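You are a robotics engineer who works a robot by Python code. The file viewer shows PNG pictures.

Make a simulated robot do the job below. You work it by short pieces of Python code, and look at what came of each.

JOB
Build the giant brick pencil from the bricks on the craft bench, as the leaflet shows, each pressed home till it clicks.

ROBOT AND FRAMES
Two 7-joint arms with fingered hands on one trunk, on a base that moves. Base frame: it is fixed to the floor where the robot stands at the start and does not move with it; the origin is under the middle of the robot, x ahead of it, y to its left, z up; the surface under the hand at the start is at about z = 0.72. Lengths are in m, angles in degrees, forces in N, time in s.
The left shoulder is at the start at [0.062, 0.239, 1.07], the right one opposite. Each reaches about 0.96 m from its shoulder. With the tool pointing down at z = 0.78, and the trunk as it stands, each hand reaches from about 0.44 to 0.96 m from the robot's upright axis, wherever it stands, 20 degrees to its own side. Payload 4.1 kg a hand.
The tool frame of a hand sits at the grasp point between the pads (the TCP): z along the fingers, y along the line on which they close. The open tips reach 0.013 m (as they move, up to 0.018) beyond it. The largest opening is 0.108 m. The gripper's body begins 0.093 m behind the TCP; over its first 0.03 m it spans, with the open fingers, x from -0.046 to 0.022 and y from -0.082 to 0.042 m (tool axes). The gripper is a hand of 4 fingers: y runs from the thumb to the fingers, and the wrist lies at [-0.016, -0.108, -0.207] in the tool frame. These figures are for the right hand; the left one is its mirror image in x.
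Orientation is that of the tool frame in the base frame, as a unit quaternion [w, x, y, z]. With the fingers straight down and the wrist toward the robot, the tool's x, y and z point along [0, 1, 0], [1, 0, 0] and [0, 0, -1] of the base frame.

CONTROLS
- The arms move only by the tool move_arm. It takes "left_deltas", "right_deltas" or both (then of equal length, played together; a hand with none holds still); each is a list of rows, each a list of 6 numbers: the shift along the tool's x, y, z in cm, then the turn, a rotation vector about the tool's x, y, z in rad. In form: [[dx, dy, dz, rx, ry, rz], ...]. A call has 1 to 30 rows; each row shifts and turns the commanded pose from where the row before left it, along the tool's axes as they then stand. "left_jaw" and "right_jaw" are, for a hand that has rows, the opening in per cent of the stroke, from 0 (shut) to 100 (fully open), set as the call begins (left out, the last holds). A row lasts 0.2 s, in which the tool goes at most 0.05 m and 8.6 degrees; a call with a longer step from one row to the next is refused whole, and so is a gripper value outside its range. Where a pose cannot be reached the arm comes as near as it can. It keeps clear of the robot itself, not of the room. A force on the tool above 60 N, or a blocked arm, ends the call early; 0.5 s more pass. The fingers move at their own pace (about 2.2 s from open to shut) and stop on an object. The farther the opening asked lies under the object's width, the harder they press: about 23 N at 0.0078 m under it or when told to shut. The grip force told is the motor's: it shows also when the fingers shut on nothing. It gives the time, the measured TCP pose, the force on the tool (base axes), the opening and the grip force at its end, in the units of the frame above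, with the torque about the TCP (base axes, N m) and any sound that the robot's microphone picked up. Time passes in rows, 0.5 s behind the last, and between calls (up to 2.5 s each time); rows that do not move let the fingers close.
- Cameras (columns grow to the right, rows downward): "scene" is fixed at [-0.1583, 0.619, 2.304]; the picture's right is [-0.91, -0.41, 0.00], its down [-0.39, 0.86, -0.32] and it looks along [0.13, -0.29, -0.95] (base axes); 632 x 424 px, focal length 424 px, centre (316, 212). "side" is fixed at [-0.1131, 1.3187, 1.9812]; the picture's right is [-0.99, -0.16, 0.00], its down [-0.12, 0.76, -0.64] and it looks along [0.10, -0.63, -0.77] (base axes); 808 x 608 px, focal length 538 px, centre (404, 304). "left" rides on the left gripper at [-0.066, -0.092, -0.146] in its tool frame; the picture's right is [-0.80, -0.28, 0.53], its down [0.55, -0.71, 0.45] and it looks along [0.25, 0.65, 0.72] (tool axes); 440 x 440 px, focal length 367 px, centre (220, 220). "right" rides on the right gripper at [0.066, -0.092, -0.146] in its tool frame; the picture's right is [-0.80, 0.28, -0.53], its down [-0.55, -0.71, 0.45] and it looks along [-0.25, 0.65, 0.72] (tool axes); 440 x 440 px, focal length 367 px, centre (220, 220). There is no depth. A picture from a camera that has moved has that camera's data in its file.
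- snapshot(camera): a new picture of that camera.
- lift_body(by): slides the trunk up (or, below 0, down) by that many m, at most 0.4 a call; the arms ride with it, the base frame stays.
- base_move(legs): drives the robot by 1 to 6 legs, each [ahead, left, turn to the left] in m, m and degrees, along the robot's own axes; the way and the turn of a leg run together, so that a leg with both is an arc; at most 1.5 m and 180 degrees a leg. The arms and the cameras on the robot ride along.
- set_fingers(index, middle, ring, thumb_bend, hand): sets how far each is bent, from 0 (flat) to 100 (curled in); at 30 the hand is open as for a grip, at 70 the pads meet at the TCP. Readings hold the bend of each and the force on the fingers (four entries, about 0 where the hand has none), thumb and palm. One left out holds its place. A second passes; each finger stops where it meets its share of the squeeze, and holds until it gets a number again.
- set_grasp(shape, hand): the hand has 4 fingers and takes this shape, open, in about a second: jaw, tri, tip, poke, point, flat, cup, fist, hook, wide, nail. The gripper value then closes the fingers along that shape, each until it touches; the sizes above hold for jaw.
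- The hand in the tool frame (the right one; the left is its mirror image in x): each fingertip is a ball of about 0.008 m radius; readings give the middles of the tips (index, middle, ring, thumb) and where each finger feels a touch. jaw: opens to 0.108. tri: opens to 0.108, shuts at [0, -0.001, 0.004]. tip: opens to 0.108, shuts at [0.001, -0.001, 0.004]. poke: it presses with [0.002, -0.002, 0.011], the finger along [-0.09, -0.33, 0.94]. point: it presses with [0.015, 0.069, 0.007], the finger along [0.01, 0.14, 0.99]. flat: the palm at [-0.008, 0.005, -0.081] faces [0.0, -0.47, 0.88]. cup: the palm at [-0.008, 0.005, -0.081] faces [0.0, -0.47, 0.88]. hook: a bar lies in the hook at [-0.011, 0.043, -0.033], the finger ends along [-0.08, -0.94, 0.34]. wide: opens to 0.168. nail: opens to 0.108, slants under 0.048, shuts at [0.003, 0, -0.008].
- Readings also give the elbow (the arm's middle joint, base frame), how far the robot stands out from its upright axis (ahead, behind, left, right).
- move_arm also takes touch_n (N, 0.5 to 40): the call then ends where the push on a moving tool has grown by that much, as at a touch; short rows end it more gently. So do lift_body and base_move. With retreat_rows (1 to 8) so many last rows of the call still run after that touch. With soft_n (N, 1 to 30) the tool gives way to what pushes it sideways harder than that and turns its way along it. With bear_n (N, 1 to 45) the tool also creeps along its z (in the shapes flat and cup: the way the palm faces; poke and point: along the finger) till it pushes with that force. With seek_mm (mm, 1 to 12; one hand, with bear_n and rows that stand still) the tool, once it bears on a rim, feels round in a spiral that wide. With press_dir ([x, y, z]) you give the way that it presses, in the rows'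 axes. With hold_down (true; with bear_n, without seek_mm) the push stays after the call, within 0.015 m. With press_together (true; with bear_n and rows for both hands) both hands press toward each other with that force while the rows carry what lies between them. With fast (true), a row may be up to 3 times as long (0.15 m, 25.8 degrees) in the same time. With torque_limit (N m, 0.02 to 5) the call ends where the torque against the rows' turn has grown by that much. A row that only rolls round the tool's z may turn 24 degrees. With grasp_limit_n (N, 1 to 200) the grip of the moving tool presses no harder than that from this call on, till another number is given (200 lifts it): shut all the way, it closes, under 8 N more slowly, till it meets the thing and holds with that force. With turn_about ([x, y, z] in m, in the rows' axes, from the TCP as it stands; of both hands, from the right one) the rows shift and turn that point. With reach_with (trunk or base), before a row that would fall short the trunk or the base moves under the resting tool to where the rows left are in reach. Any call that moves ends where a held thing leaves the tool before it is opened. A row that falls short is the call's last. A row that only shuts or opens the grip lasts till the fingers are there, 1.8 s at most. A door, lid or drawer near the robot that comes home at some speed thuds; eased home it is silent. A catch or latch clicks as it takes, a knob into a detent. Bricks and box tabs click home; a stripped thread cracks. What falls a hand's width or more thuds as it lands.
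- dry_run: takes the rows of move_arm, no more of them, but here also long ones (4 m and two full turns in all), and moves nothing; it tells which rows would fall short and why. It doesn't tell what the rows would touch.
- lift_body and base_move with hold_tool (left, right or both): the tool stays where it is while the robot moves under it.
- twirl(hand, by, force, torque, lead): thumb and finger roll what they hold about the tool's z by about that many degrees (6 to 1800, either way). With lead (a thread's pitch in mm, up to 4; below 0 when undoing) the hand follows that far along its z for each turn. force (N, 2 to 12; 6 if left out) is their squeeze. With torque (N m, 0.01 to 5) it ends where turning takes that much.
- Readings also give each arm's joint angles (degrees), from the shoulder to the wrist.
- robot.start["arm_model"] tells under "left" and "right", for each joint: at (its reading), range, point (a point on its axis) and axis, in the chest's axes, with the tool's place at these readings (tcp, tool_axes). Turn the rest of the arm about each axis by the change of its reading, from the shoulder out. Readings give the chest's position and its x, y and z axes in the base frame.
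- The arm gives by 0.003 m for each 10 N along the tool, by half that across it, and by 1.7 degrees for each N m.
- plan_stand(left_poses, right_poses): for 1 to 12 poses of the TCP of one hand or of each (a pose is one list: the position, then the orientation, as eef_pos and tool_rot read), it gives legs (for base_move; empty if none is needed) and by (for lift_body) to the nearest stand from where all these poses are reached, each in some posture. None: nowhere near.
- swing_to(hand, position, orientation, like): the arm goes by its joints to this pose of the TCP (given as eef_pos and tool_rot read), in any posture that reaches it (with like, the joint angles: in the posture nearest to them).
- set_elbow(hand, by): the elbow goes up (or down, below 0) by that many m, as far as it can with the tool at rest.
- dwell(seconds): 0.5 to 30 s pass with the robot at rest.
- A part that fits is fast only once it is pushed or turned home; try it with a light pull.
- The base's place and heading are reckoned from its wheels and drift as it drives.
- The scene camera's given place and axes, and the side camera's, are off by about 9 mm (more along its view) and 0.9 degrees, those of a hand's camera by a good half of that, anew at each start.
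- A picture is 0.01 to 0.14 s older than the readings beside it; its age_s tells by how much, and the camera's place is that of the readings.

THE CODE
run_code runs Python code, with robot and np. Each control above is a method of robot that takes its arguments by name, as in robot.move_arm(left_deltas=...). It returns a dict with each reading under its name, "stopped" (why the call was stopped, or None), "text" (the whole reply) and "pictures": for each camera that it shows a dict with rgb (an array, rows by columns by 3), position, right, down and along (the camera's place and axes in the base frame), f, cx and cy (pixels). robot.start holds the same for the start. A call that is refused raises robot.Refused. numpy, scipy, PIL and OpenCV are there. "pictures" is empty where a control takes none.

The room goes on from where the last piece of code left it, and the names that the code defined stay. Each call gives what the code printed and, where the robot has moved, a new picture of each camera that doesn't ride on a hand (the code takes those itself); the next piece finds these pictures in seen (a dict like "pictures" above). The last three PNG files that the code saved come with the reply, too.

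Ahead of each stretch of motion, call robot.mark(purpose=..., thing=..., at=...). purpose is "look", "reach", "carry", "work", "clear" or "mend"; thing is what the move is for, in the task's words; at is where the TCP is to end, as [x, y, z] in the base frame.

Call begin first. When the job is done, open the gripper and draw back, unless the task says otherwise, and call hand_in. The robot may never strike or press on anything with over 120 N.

Request:
begin()

```text
The code runs in /workdir/runs/start0.
time_s: 0.0
left_eef_pos: [0.4021, 0.5416, 0.9376]
left_tool_rot: [-0.001, 0.707, 0.707, -0.001]
left_ft_force: [-0.7, 1.2, -0.3]
left_moment: [-0.01, 0.02, 0.02]
left_gripper_width: 0.1076
left_grip_force: 0.0
left_shape: jaw
left_bend: [30.0, 30.0, 30.0, 30.0]
left_finger forces: [0.0, 0.0, 0.0, 0.1, 0.0, 0.1]
left_fingertips: [[-0.0094, 0.061, 0.0049], [0.0097, 0.061, 0.0042], [0.0283, 0.0623, 0.0009], [0.0067, -0.0609, 0.0021]]
left_joint angles: [-22.7, 70.3, 46.5, 134.7, 77.6, -85.3, 24.4]
left_elbow: [0.001, 0.6048, 0.9687]
right_eef_pos: [0.56, 0.0441, 1.0283]
right_tool_rot: [-0.001, 0.707, 0.707, -0.001]
right_ft_force: [-0.3, 0.7, 0.0]
right_moment: [-0.02, 0.01, 0.0]
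right_gripper_width: 0.1078
right_grip_force: 0.1
right_shape: jaw
right_bend: [30.0, 30.0, 30.0, 30.0]
right_finger forces: [0.0, 0.0, 0.1, 0.0, 0.0, 0.0]
right_fingertips: [[0.0086, 0.0612, 0.0043], [-0.0102, 0.0616, 0.0039], [-0.0281, 0.0621, 0.0], [-0.0078, -0.0611, 0.0019]]
right_joint angles: [110.3, 39.8, -76.1, 99.1, -101.6, 85.8, -96.0]
right_elbow: [0.431, -0.3054, 1.2597]
trunk travel left (down, up): [-0.575, 0.365]
robot x, y, heading: [-0.0024, -0.0011, 0.1]
stands out: [0.642, 0.289, 0.68, 0.36]
chest position: [0.0023, 0.0023, 1.0681]
chest axes: [[1.0, 0.0, -0.0029], [0.0, 1.0, -0.002], [0.0029, 0.002, 1.0]]
at 0 s; pictures: scene, side
```

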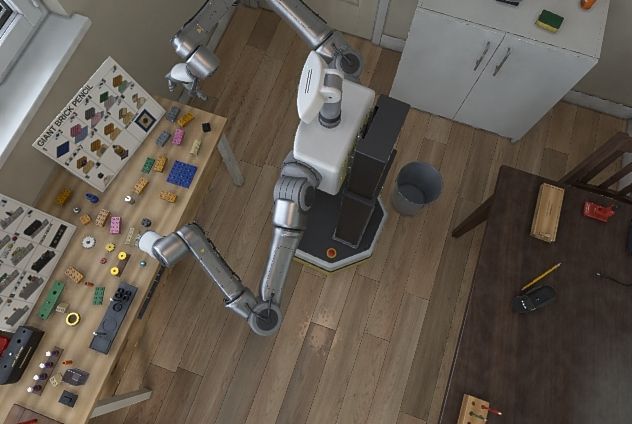

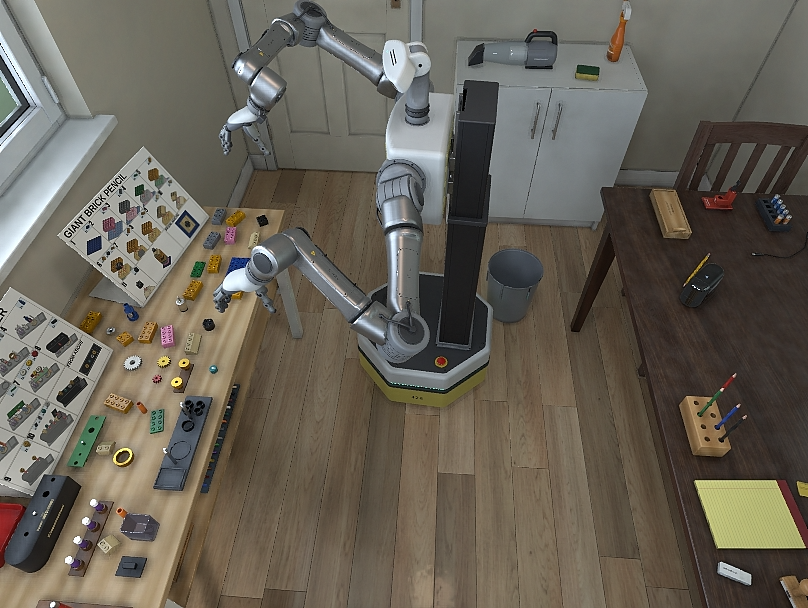

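```python
from PIL import Image
import cv2, os, json
print(os.getcwd())
print(robot.start.keys())
P={}
for c in ['scene','side','left','right']:
    r=robot.snapshot(camera=c)
    print(r.keys())
    p=r['pictures'][c]; P[c]=p
    print(c,{k:v for k,v in p.items() if k!='rgb'})
    Image.fromarray(p['rgb']).save(f'{c}0.png')
def crop(p,box,s,name):
    im=Image.fromarray(p['rgb'] if isinstance(p,dict) else p).crop(box)
    im=im.resize((int(im.width*s),int(im.height*s)),Image.LANCZOS); im.save(name)
crop(P['side'],(40,130,300,400),4,'a.png')
crop(P['left'],(0,0,440,440),2,'l.png')
crop(P['right'],(0,0,440,440),2,'r.png')
```

```text
/workdir/runs/start0
dict_keys(['stopped', 'text', 'time_s', 'left_eef_pos', 'left_tool_rot', 'left_ft_force', 'left_moment', 'left_gripper_width', 'left_grip_force', 'left_shape', 'left_bend', 'left_finger forces', 'left_fingertips', 'left_joint angles', 'left_elbow', 'right_eef_pos', 'right_tool_rot', 'right_ft_force', 'right_moment', 'right_gripper_width', 'right_grip_force', 'right_shape', 'right_bend', 'right_finger forces', 'right_fingertips', 'right_joint angles', 'right_elbow', 'trunk travel left (down, up)', 'robot x, y, heading', 'stands out', 'chest position', 'chest axes', 'pictures', 'arm_model'])
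dict_keys(['stopped', 'text', 'taken', 'pictures'])
scene {'position': array([-0.1583,  0.619 ,  2.304 ]), 'right': array([-0.9107, -0.4131,  0.    ]), 'down': array([-0.3915,  0.863 , -0.3192]), 'along': array([ 0.1319, -0.2907, -0.9477]), 'f': 423.5, 'cx': 316.0, 'cy': 212.0, 'age_s': 0.108}
dict_keys(['stopped', 'text', 'taken', 'pictures'])
side {'position': array([-0.1131,  1.3187,  1.9812]), 'right': array([-0.9874, -0.1584,  0.    ]), 'down': array([-0.122 ,  0.7603, -0.638 ]), 'along': array([ 0.1011, -0.63  , -0.77  ]), 'f': 538.5, 'cx': 404.0, 'cy': 304.0, 'age_s': 0.093}
dict_keys(['stopped', 'text', 'taken', 'pictures'])
left {'position': array([0.3111, 0.476 , 1.086 ]), 'right': array([-0.2841, -0.7974, -0.5325]), 'down': array([-0.7058,  0.5498, -0.4467]), 'along': array([ 0.649 ,  0.2488, -0.7189]), 'f': 367.3, 'cx': 220.0, 'cy': 220.0, 'age_s': 0.014}
dict_keys(['stopped', 'text', 'taken', 'pictures'])
right {'position': array([0.4688, 0.111 , 1.1739]), 'right': array([ 0.286 , -0.7965,  0.5327]), 'down': array([-0.7054, -0.5512, -0.4455]), 'along': array([ 0.6485, -0.2483, -0.7196]), 'f': 367.3, 'cx': 220.0, 'cy': 220.0, 'age_s': 0.022}
at 0 s; pictures: a.png, l.png, r.png
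```

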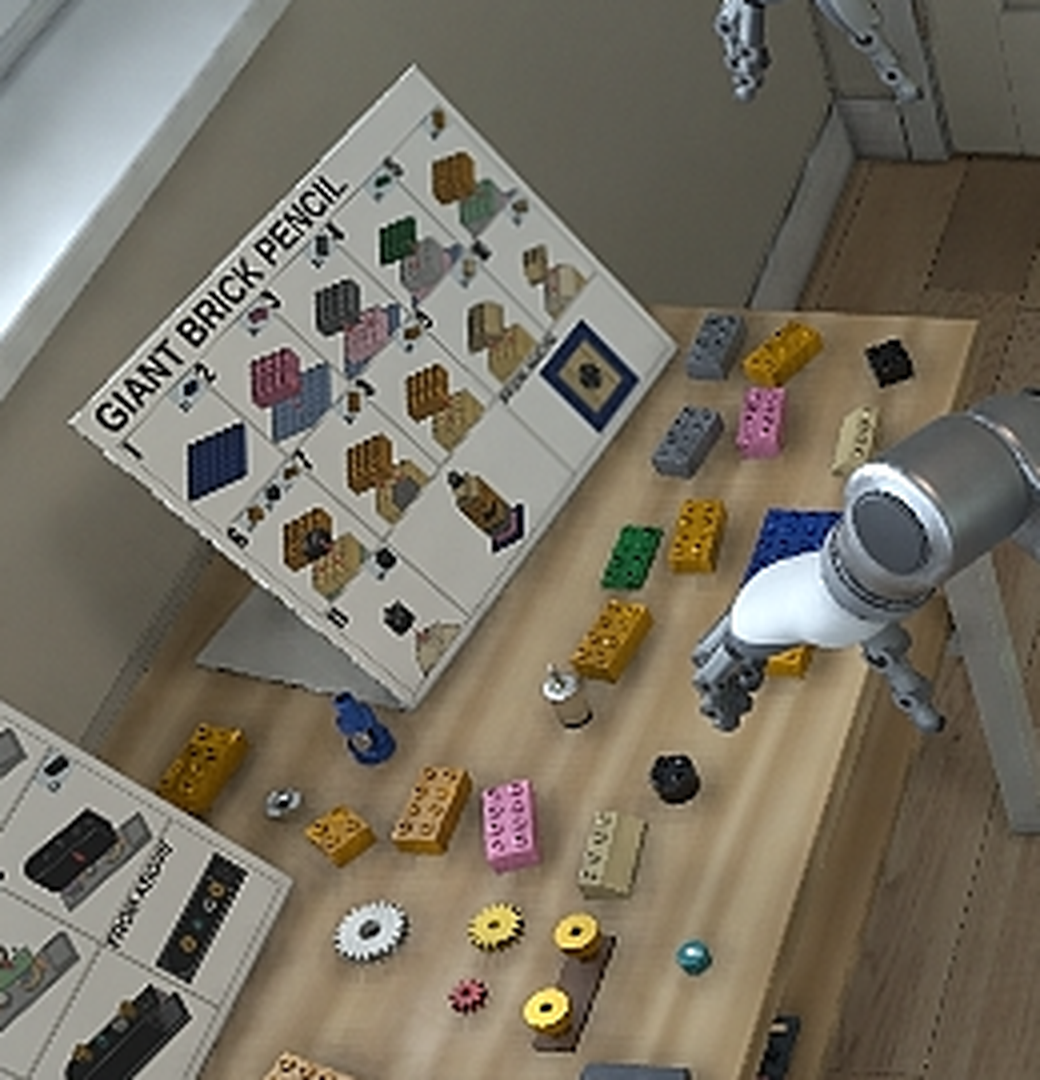

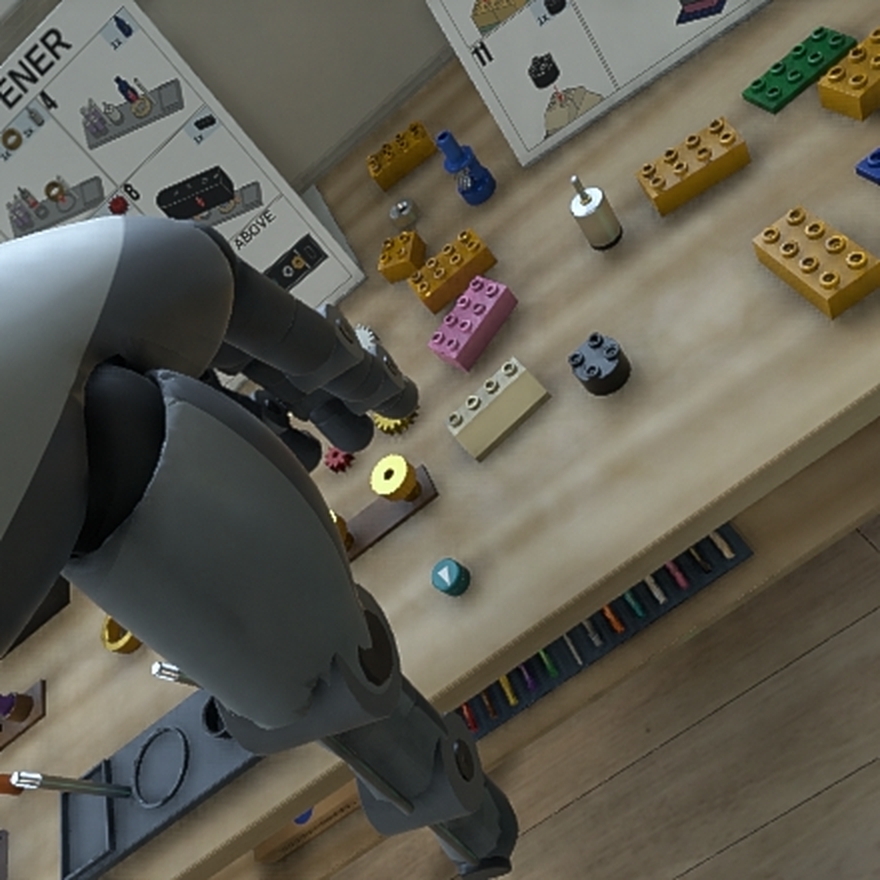

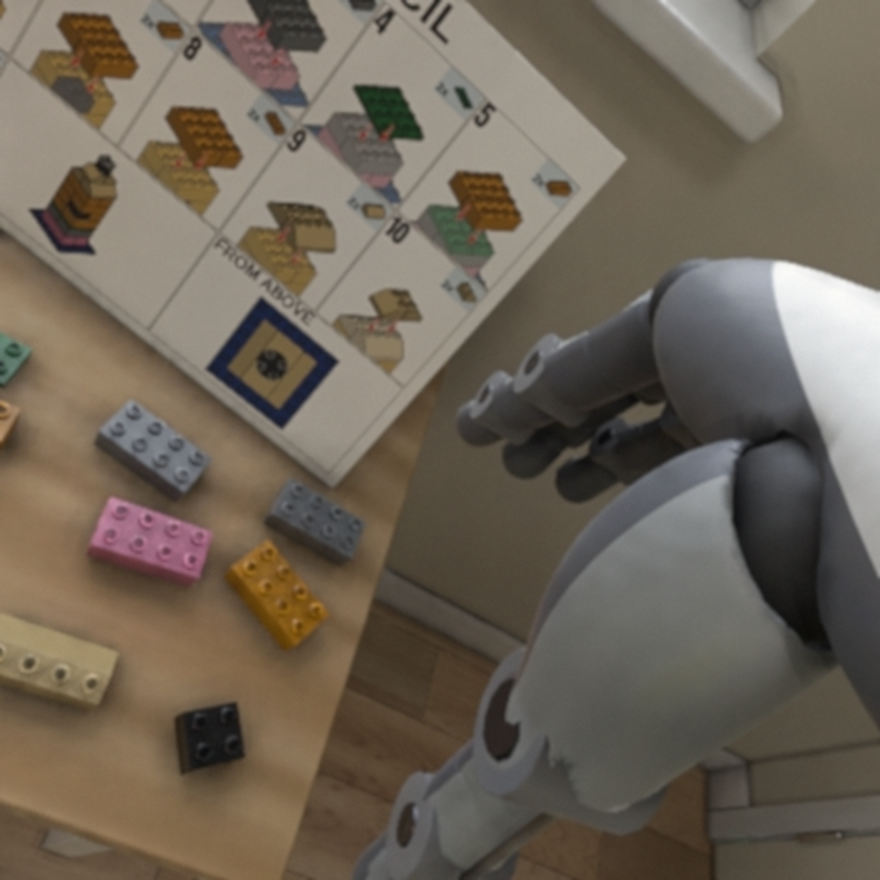

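```python
def avg(c,n=8):
    ps=[robot.snapshot(camera=c)['pictures'][c] for i in range(n)]
    p=dict(ps[-1]); p['rgb']=np.clip(np.mean([q['rgb'].astype(float) for q in ps],0),0,255).round().astype(np.uint8); return p
for c in P: P[c]=avg(c)
def ray(p,u,v):
    d=np.array(p['along'])+np.array(p['right'])*(u-p['cx'])/p['f']+np.array(p['down'])*(v-p['cy'])/p['f']
    return np.array(p['position']),d/np.linalg.norm(d)
def onz(p,u,v,z):
    o,d=ray(p,u,v); return o+d*(z-o[2])/d[2]
def proj(p,X):
    X=np.asarray(X,float)-np.array(p['position']); z=X@np.array(p['along'])
    return np.stack([p['cx']+p['f']*(X@np.array(p['right']))/z,p['cy']+p['f']*(X@np.array(p['down']))/z],-1)
def tri(obs):
    A=np.zeros((3,3));b=np.zeros(3)
    for p,u,v in obs:
        o,d=ray(p,u,v);M=np.eye(3)-np.outer(d,d);A+=M;b+=M@o
    return np.linalg.solve(A,b)
def rect(p,src,W,H,name):
    M=cv2.getPerspectiveTransform(np.float32(src),np.float32([[0,0],[W,0],[W,H],[0,H]]))
    im=cv2.warpPerspective(p['rgb'],M,(W,H),flags=cv2.INTER_CUBIC); Image.fromarray(im).save(name); return im
rect(P['side'],[[57.5,235],[143.5,146],[209.5,217],[142.5,307]],1400,1000,'a.png')
crop(P['scene'],(20,40,240,260),5,'b.png')
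crop(P['right'],(0,0,320,260),4,'c.png')
```

```text
at 0 s; pictures: a.png, b.png, c.png
```

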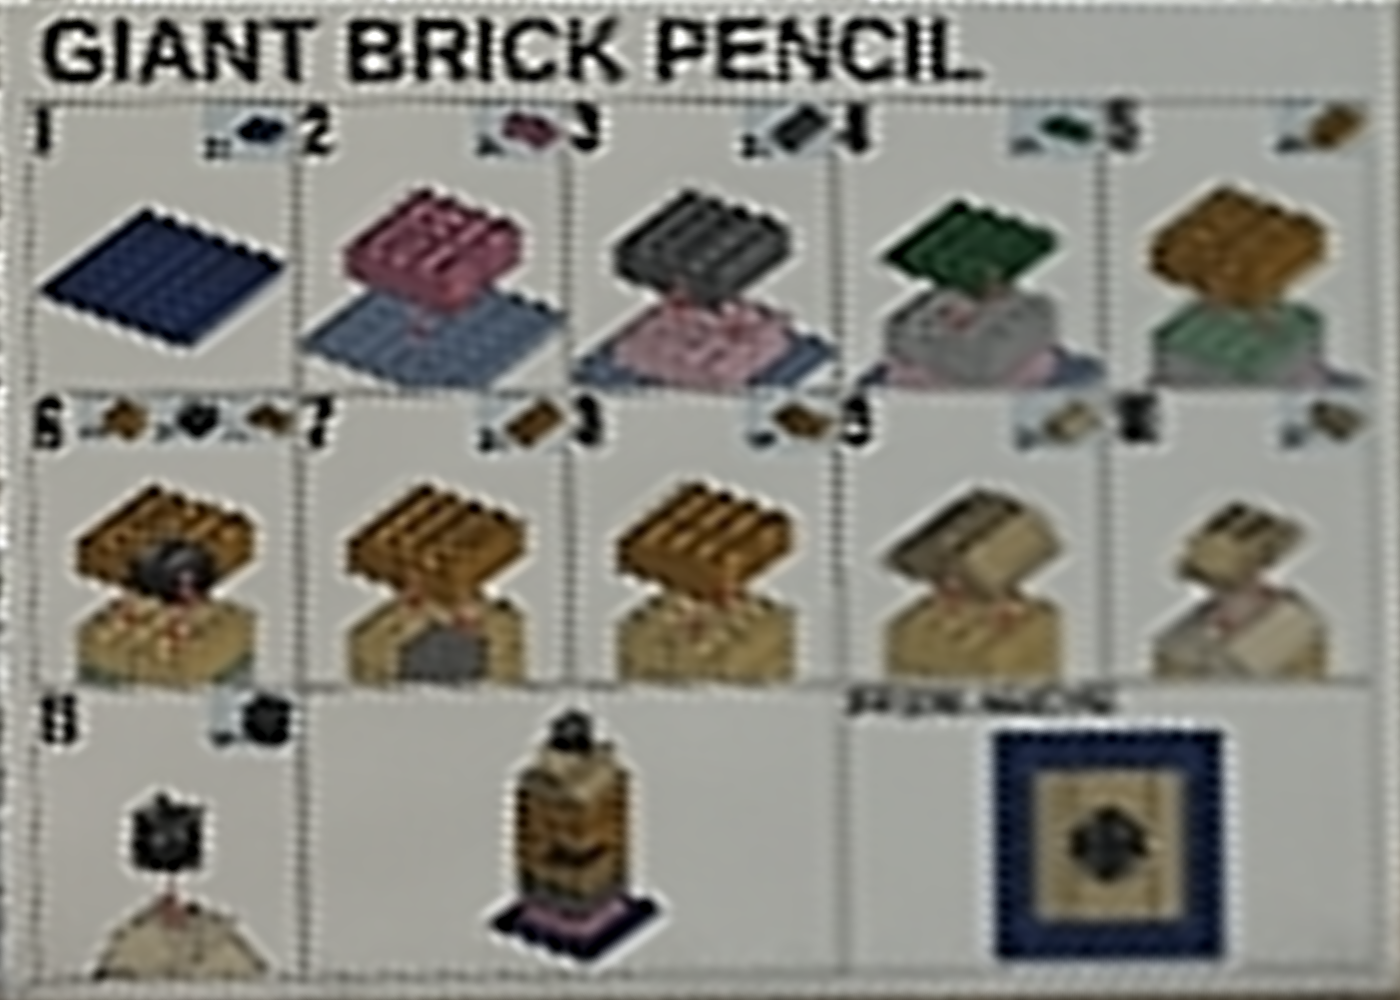

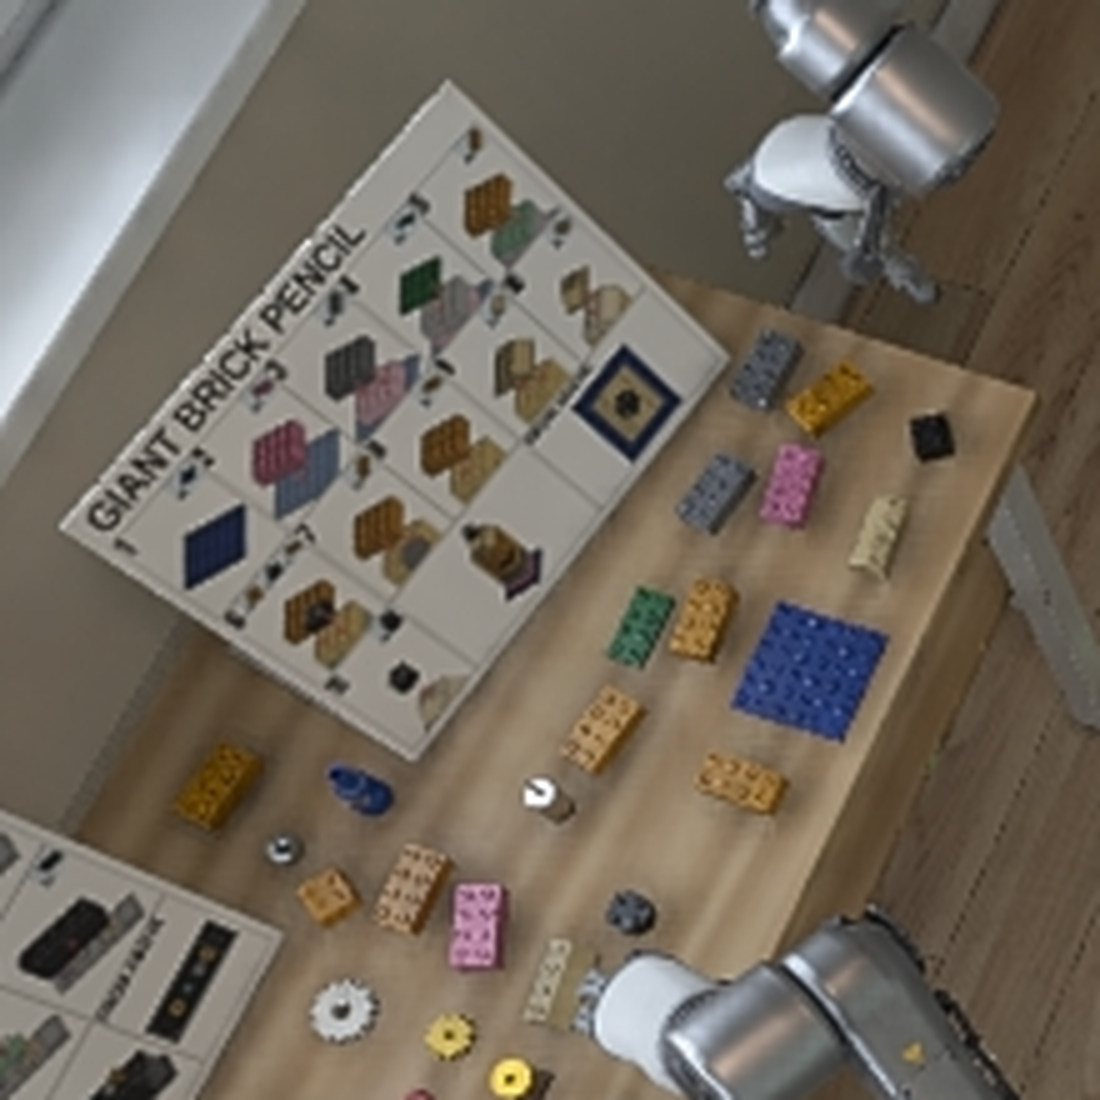

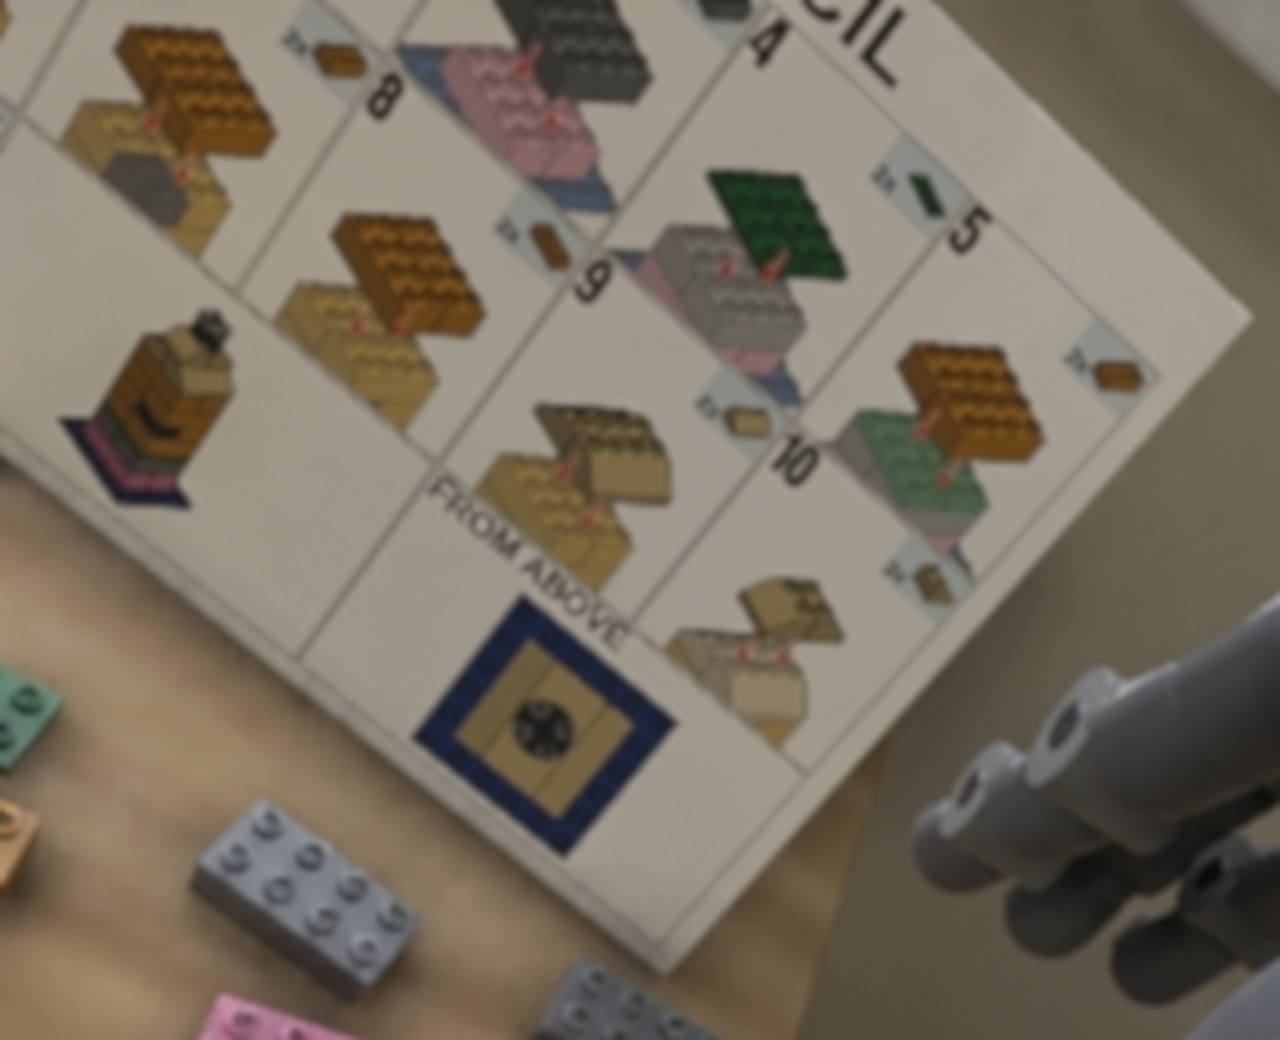

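```python
from PIL import ImageDraw
def ortho(p,z,x0,x1,y0,y1,res,name=None,grid=0.05):
    # up = +x , left = +y
    W=int(round((y1-y0)/res));H=int(round((x1-x0)/res))
    yy,xx=np.meshgrid(y1-(np.arange(W)+.5)*res,x1-(np.arange(H)+.5)*res)
    uv=proj(p,np.stack([xx,yy,np.full_like(xx,z)],-1)).astype(np.float32)
    im=cv2.remap(p['rgb'],uv[...,0]-0.5,uv[...,1]-0.5,cv2.INTER_CUBIC)
    I=Image.fromarray(im)
    if grid:
        d=ImageDraw.Draw(I)
        for x in np.arange(np.ceil(x0/grid)*grid,x1,grid):
            v=(x1-x)/res; d.line([0,v,12,v],fill='red'); d.text((14,v-5),f'{x:.2f}',fill='red')
            for y in np.arange(np.ceil(y0/grid)*grid,y1,grid):
                u=(y1-y)/res; d.ellipse([u-1,v-1,u+1,v+1],fill='cyan')
        for y in np.arange(np.ceil(y0/grid)*grid,y1,grid):
            u=(y1-y)/res; d.line([u,0,u,12],fill='red'); d.text((u-10,14),f'{y:.2f}',fill='red')
    if name: I.save(name)
    return I
ortho(P['scene'],0.735,0.3,1.0,-0.15,1.25,0.0008,'a.png')
ortho(P['side'],0.735,0.3,1.0,-0.15,1.25,0.0008,'b.png')
print(robot.start['arm_model'])
```

```text
{'left': {'at': [-22.65, 70.29, 46.55, 134.67, 77.57, -85.3, 24.44], 'range': [[-66.0, 170.0], [-23.0, 147.0], [-147.0, 147.0], [2.0, 144.0], [-164.0, 164.0], [-115.0, 115.0], [-172.0, 172.0]], 'point': [[0.0669, 0.1635, 0.0008], [0.0586, 0.2366, 0.0026], [0.0321, 0.3432, -0.031], [-0.0026, 0.6026, -0.0968], [0.0927, 0.5871, -0.0437], [0.2874, 0.5534, 0.0813], [0.3207, 0.5536, 0.0375]], 'axis': [[0.0009, -0.9547, -0.2975], [0.9239, 0.1146, -0.3651], [0.2304, -0.9283, 0.2918], [0.4606, -0.1601, -0.873], [-0.7715, 0.4141, -0.483], [-0.3294, -0.9095, -0.2536], [-0.6056, -0.0026, 0.7957]], 'slides': [False, False, False, False, False, False, False], 'tcp': [0.3966, 0.5379, -0.1252], 'tool_axes': [[0.0001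, 1.0, 0.0033], [1.0, -0.0001, 0.0048], [0.0048, 0.0033, -1.0]]}, 'right': {'at': [110.35, 39.82, -76.14, 99.09, -101.58, 85.83, -96.03], 'range': [[-66.0, 170.0], [-23.0, 147.0], [-147.0, 147.0], [2.0, 144.0], [-164.0, 164.0], [-115.0, 115.0], [-172.0, 172.0]], 'point': [[0.0669, -0.1678, 0.0002], [0.0872, -0.2328, 0.0281], [0.1865, -0.2643, 0.0766], [0.4265, -0.3073, 0.1922], [0.4682, -0.2063, 0.2066], [0.4451, 0.0233, 0.1694], [0.4784, 0.0235, 0.1256]], 'axis': [[-0.0008, -0.9559, 0.2936], [0.3503, -0.2753, -0.8953], [0.8642, -0.2737, 0.4222], [-0.4266, 0.0465, 0.9032], [0.1269, 0.9919, 0.0089], [-0.7917, 0.1067, -0.6016], [0.6053, 0.003, -0.796]], 'slides': [False, False, False, False, False, False, False], 'tcp': [0.5542, 0.0403, -0.037], 'tool_axes': [[-0.0006, 1.0, 0.0034], [1.0, 0.0006, 0.0043], [0.0043, 0.0034, -1.0]]}}
at 0 s; pictures: a.png, b.png
```

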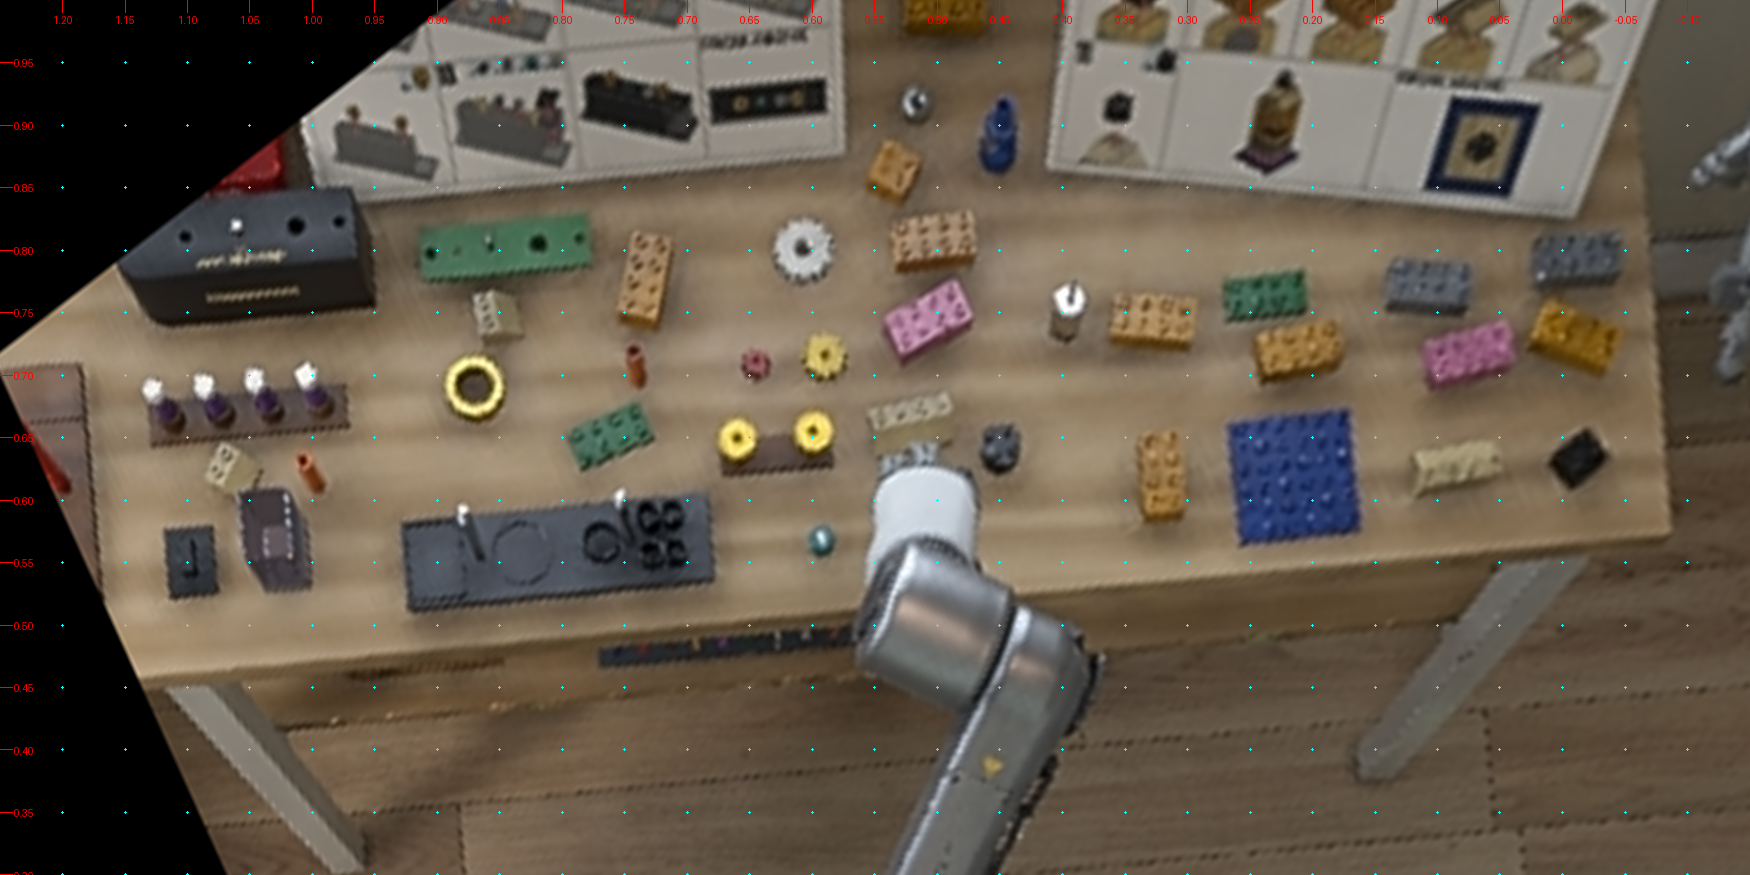

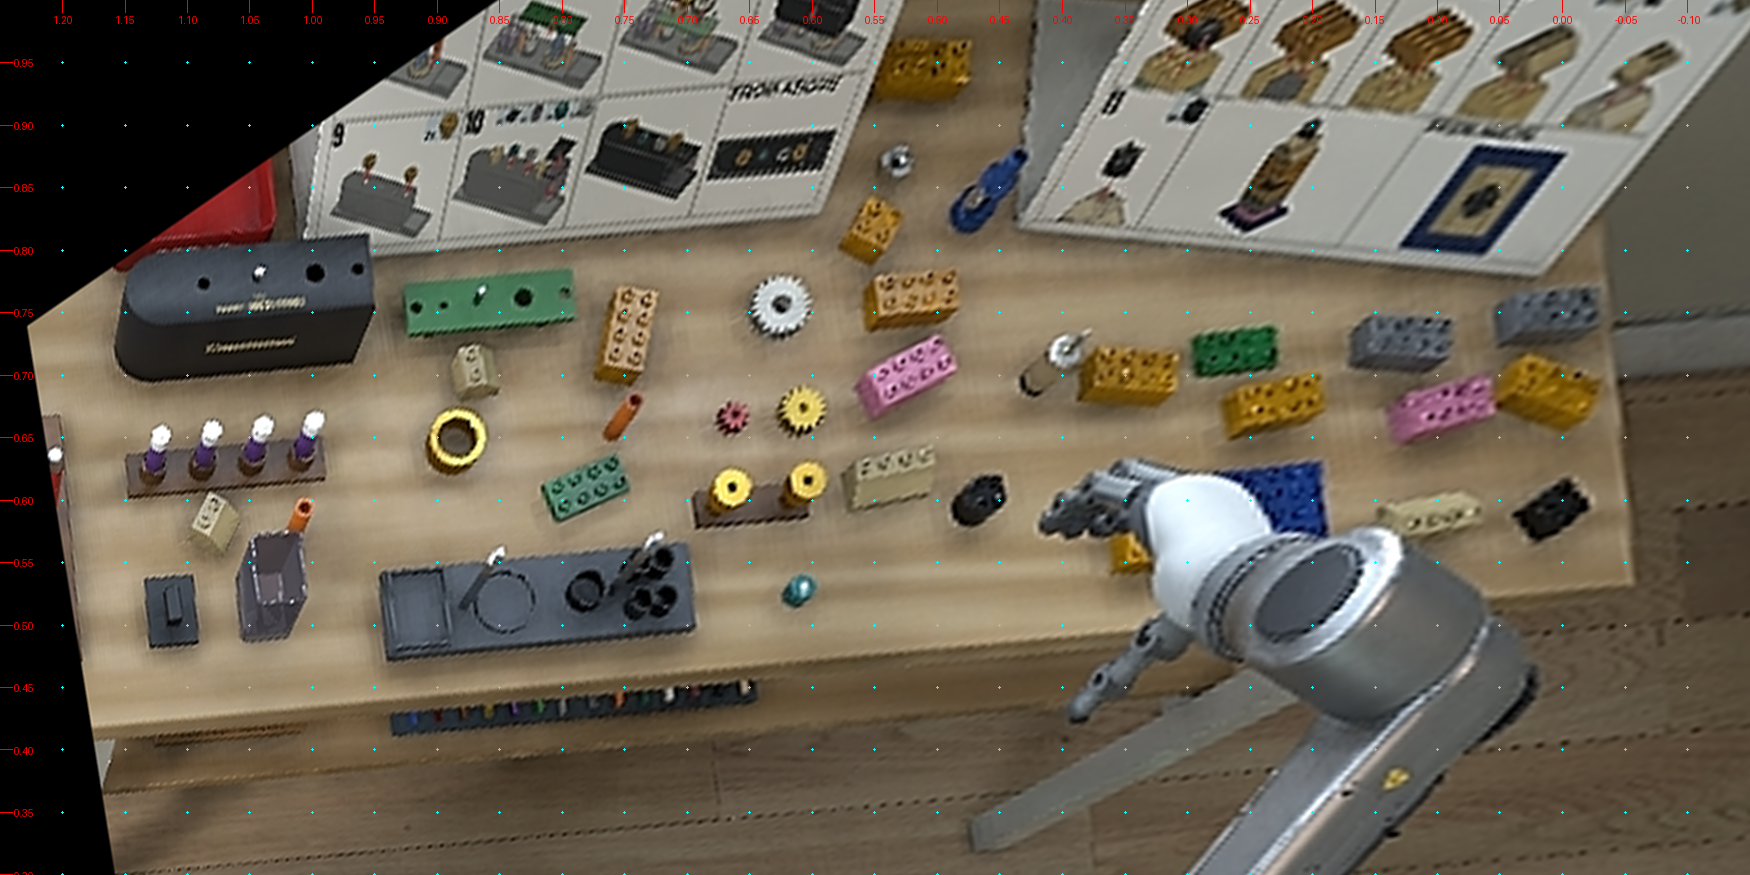

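```python
src=np.float32([[435,463],[297,662],[805,772],[1160,378],[615,215],[240,292]])/4
dst=np.float32([[838,685],[838,975],[1372,685],[1372,100],[838,390],[570,685]])
H,_=cv2.findHomography(src-0.5,(dst-[250,50])*1.5)
im=cv2.warpPerspective(P['right']['rgb'],H,(1750,1450),flags=cv2.INTER_LANCZOS4)
im=np.clip(im.astype(float)*1.35,0,255).astype(np.uint8)
Image.fromarray(im).save('a.png')
crop(P['left'],(200,40,440,260),5,'b.png')
crop(P['right'],(0,160,220,400),5,'c.png')
```

```text
at 0 s; pictures: a.png, b.png, c.png
```

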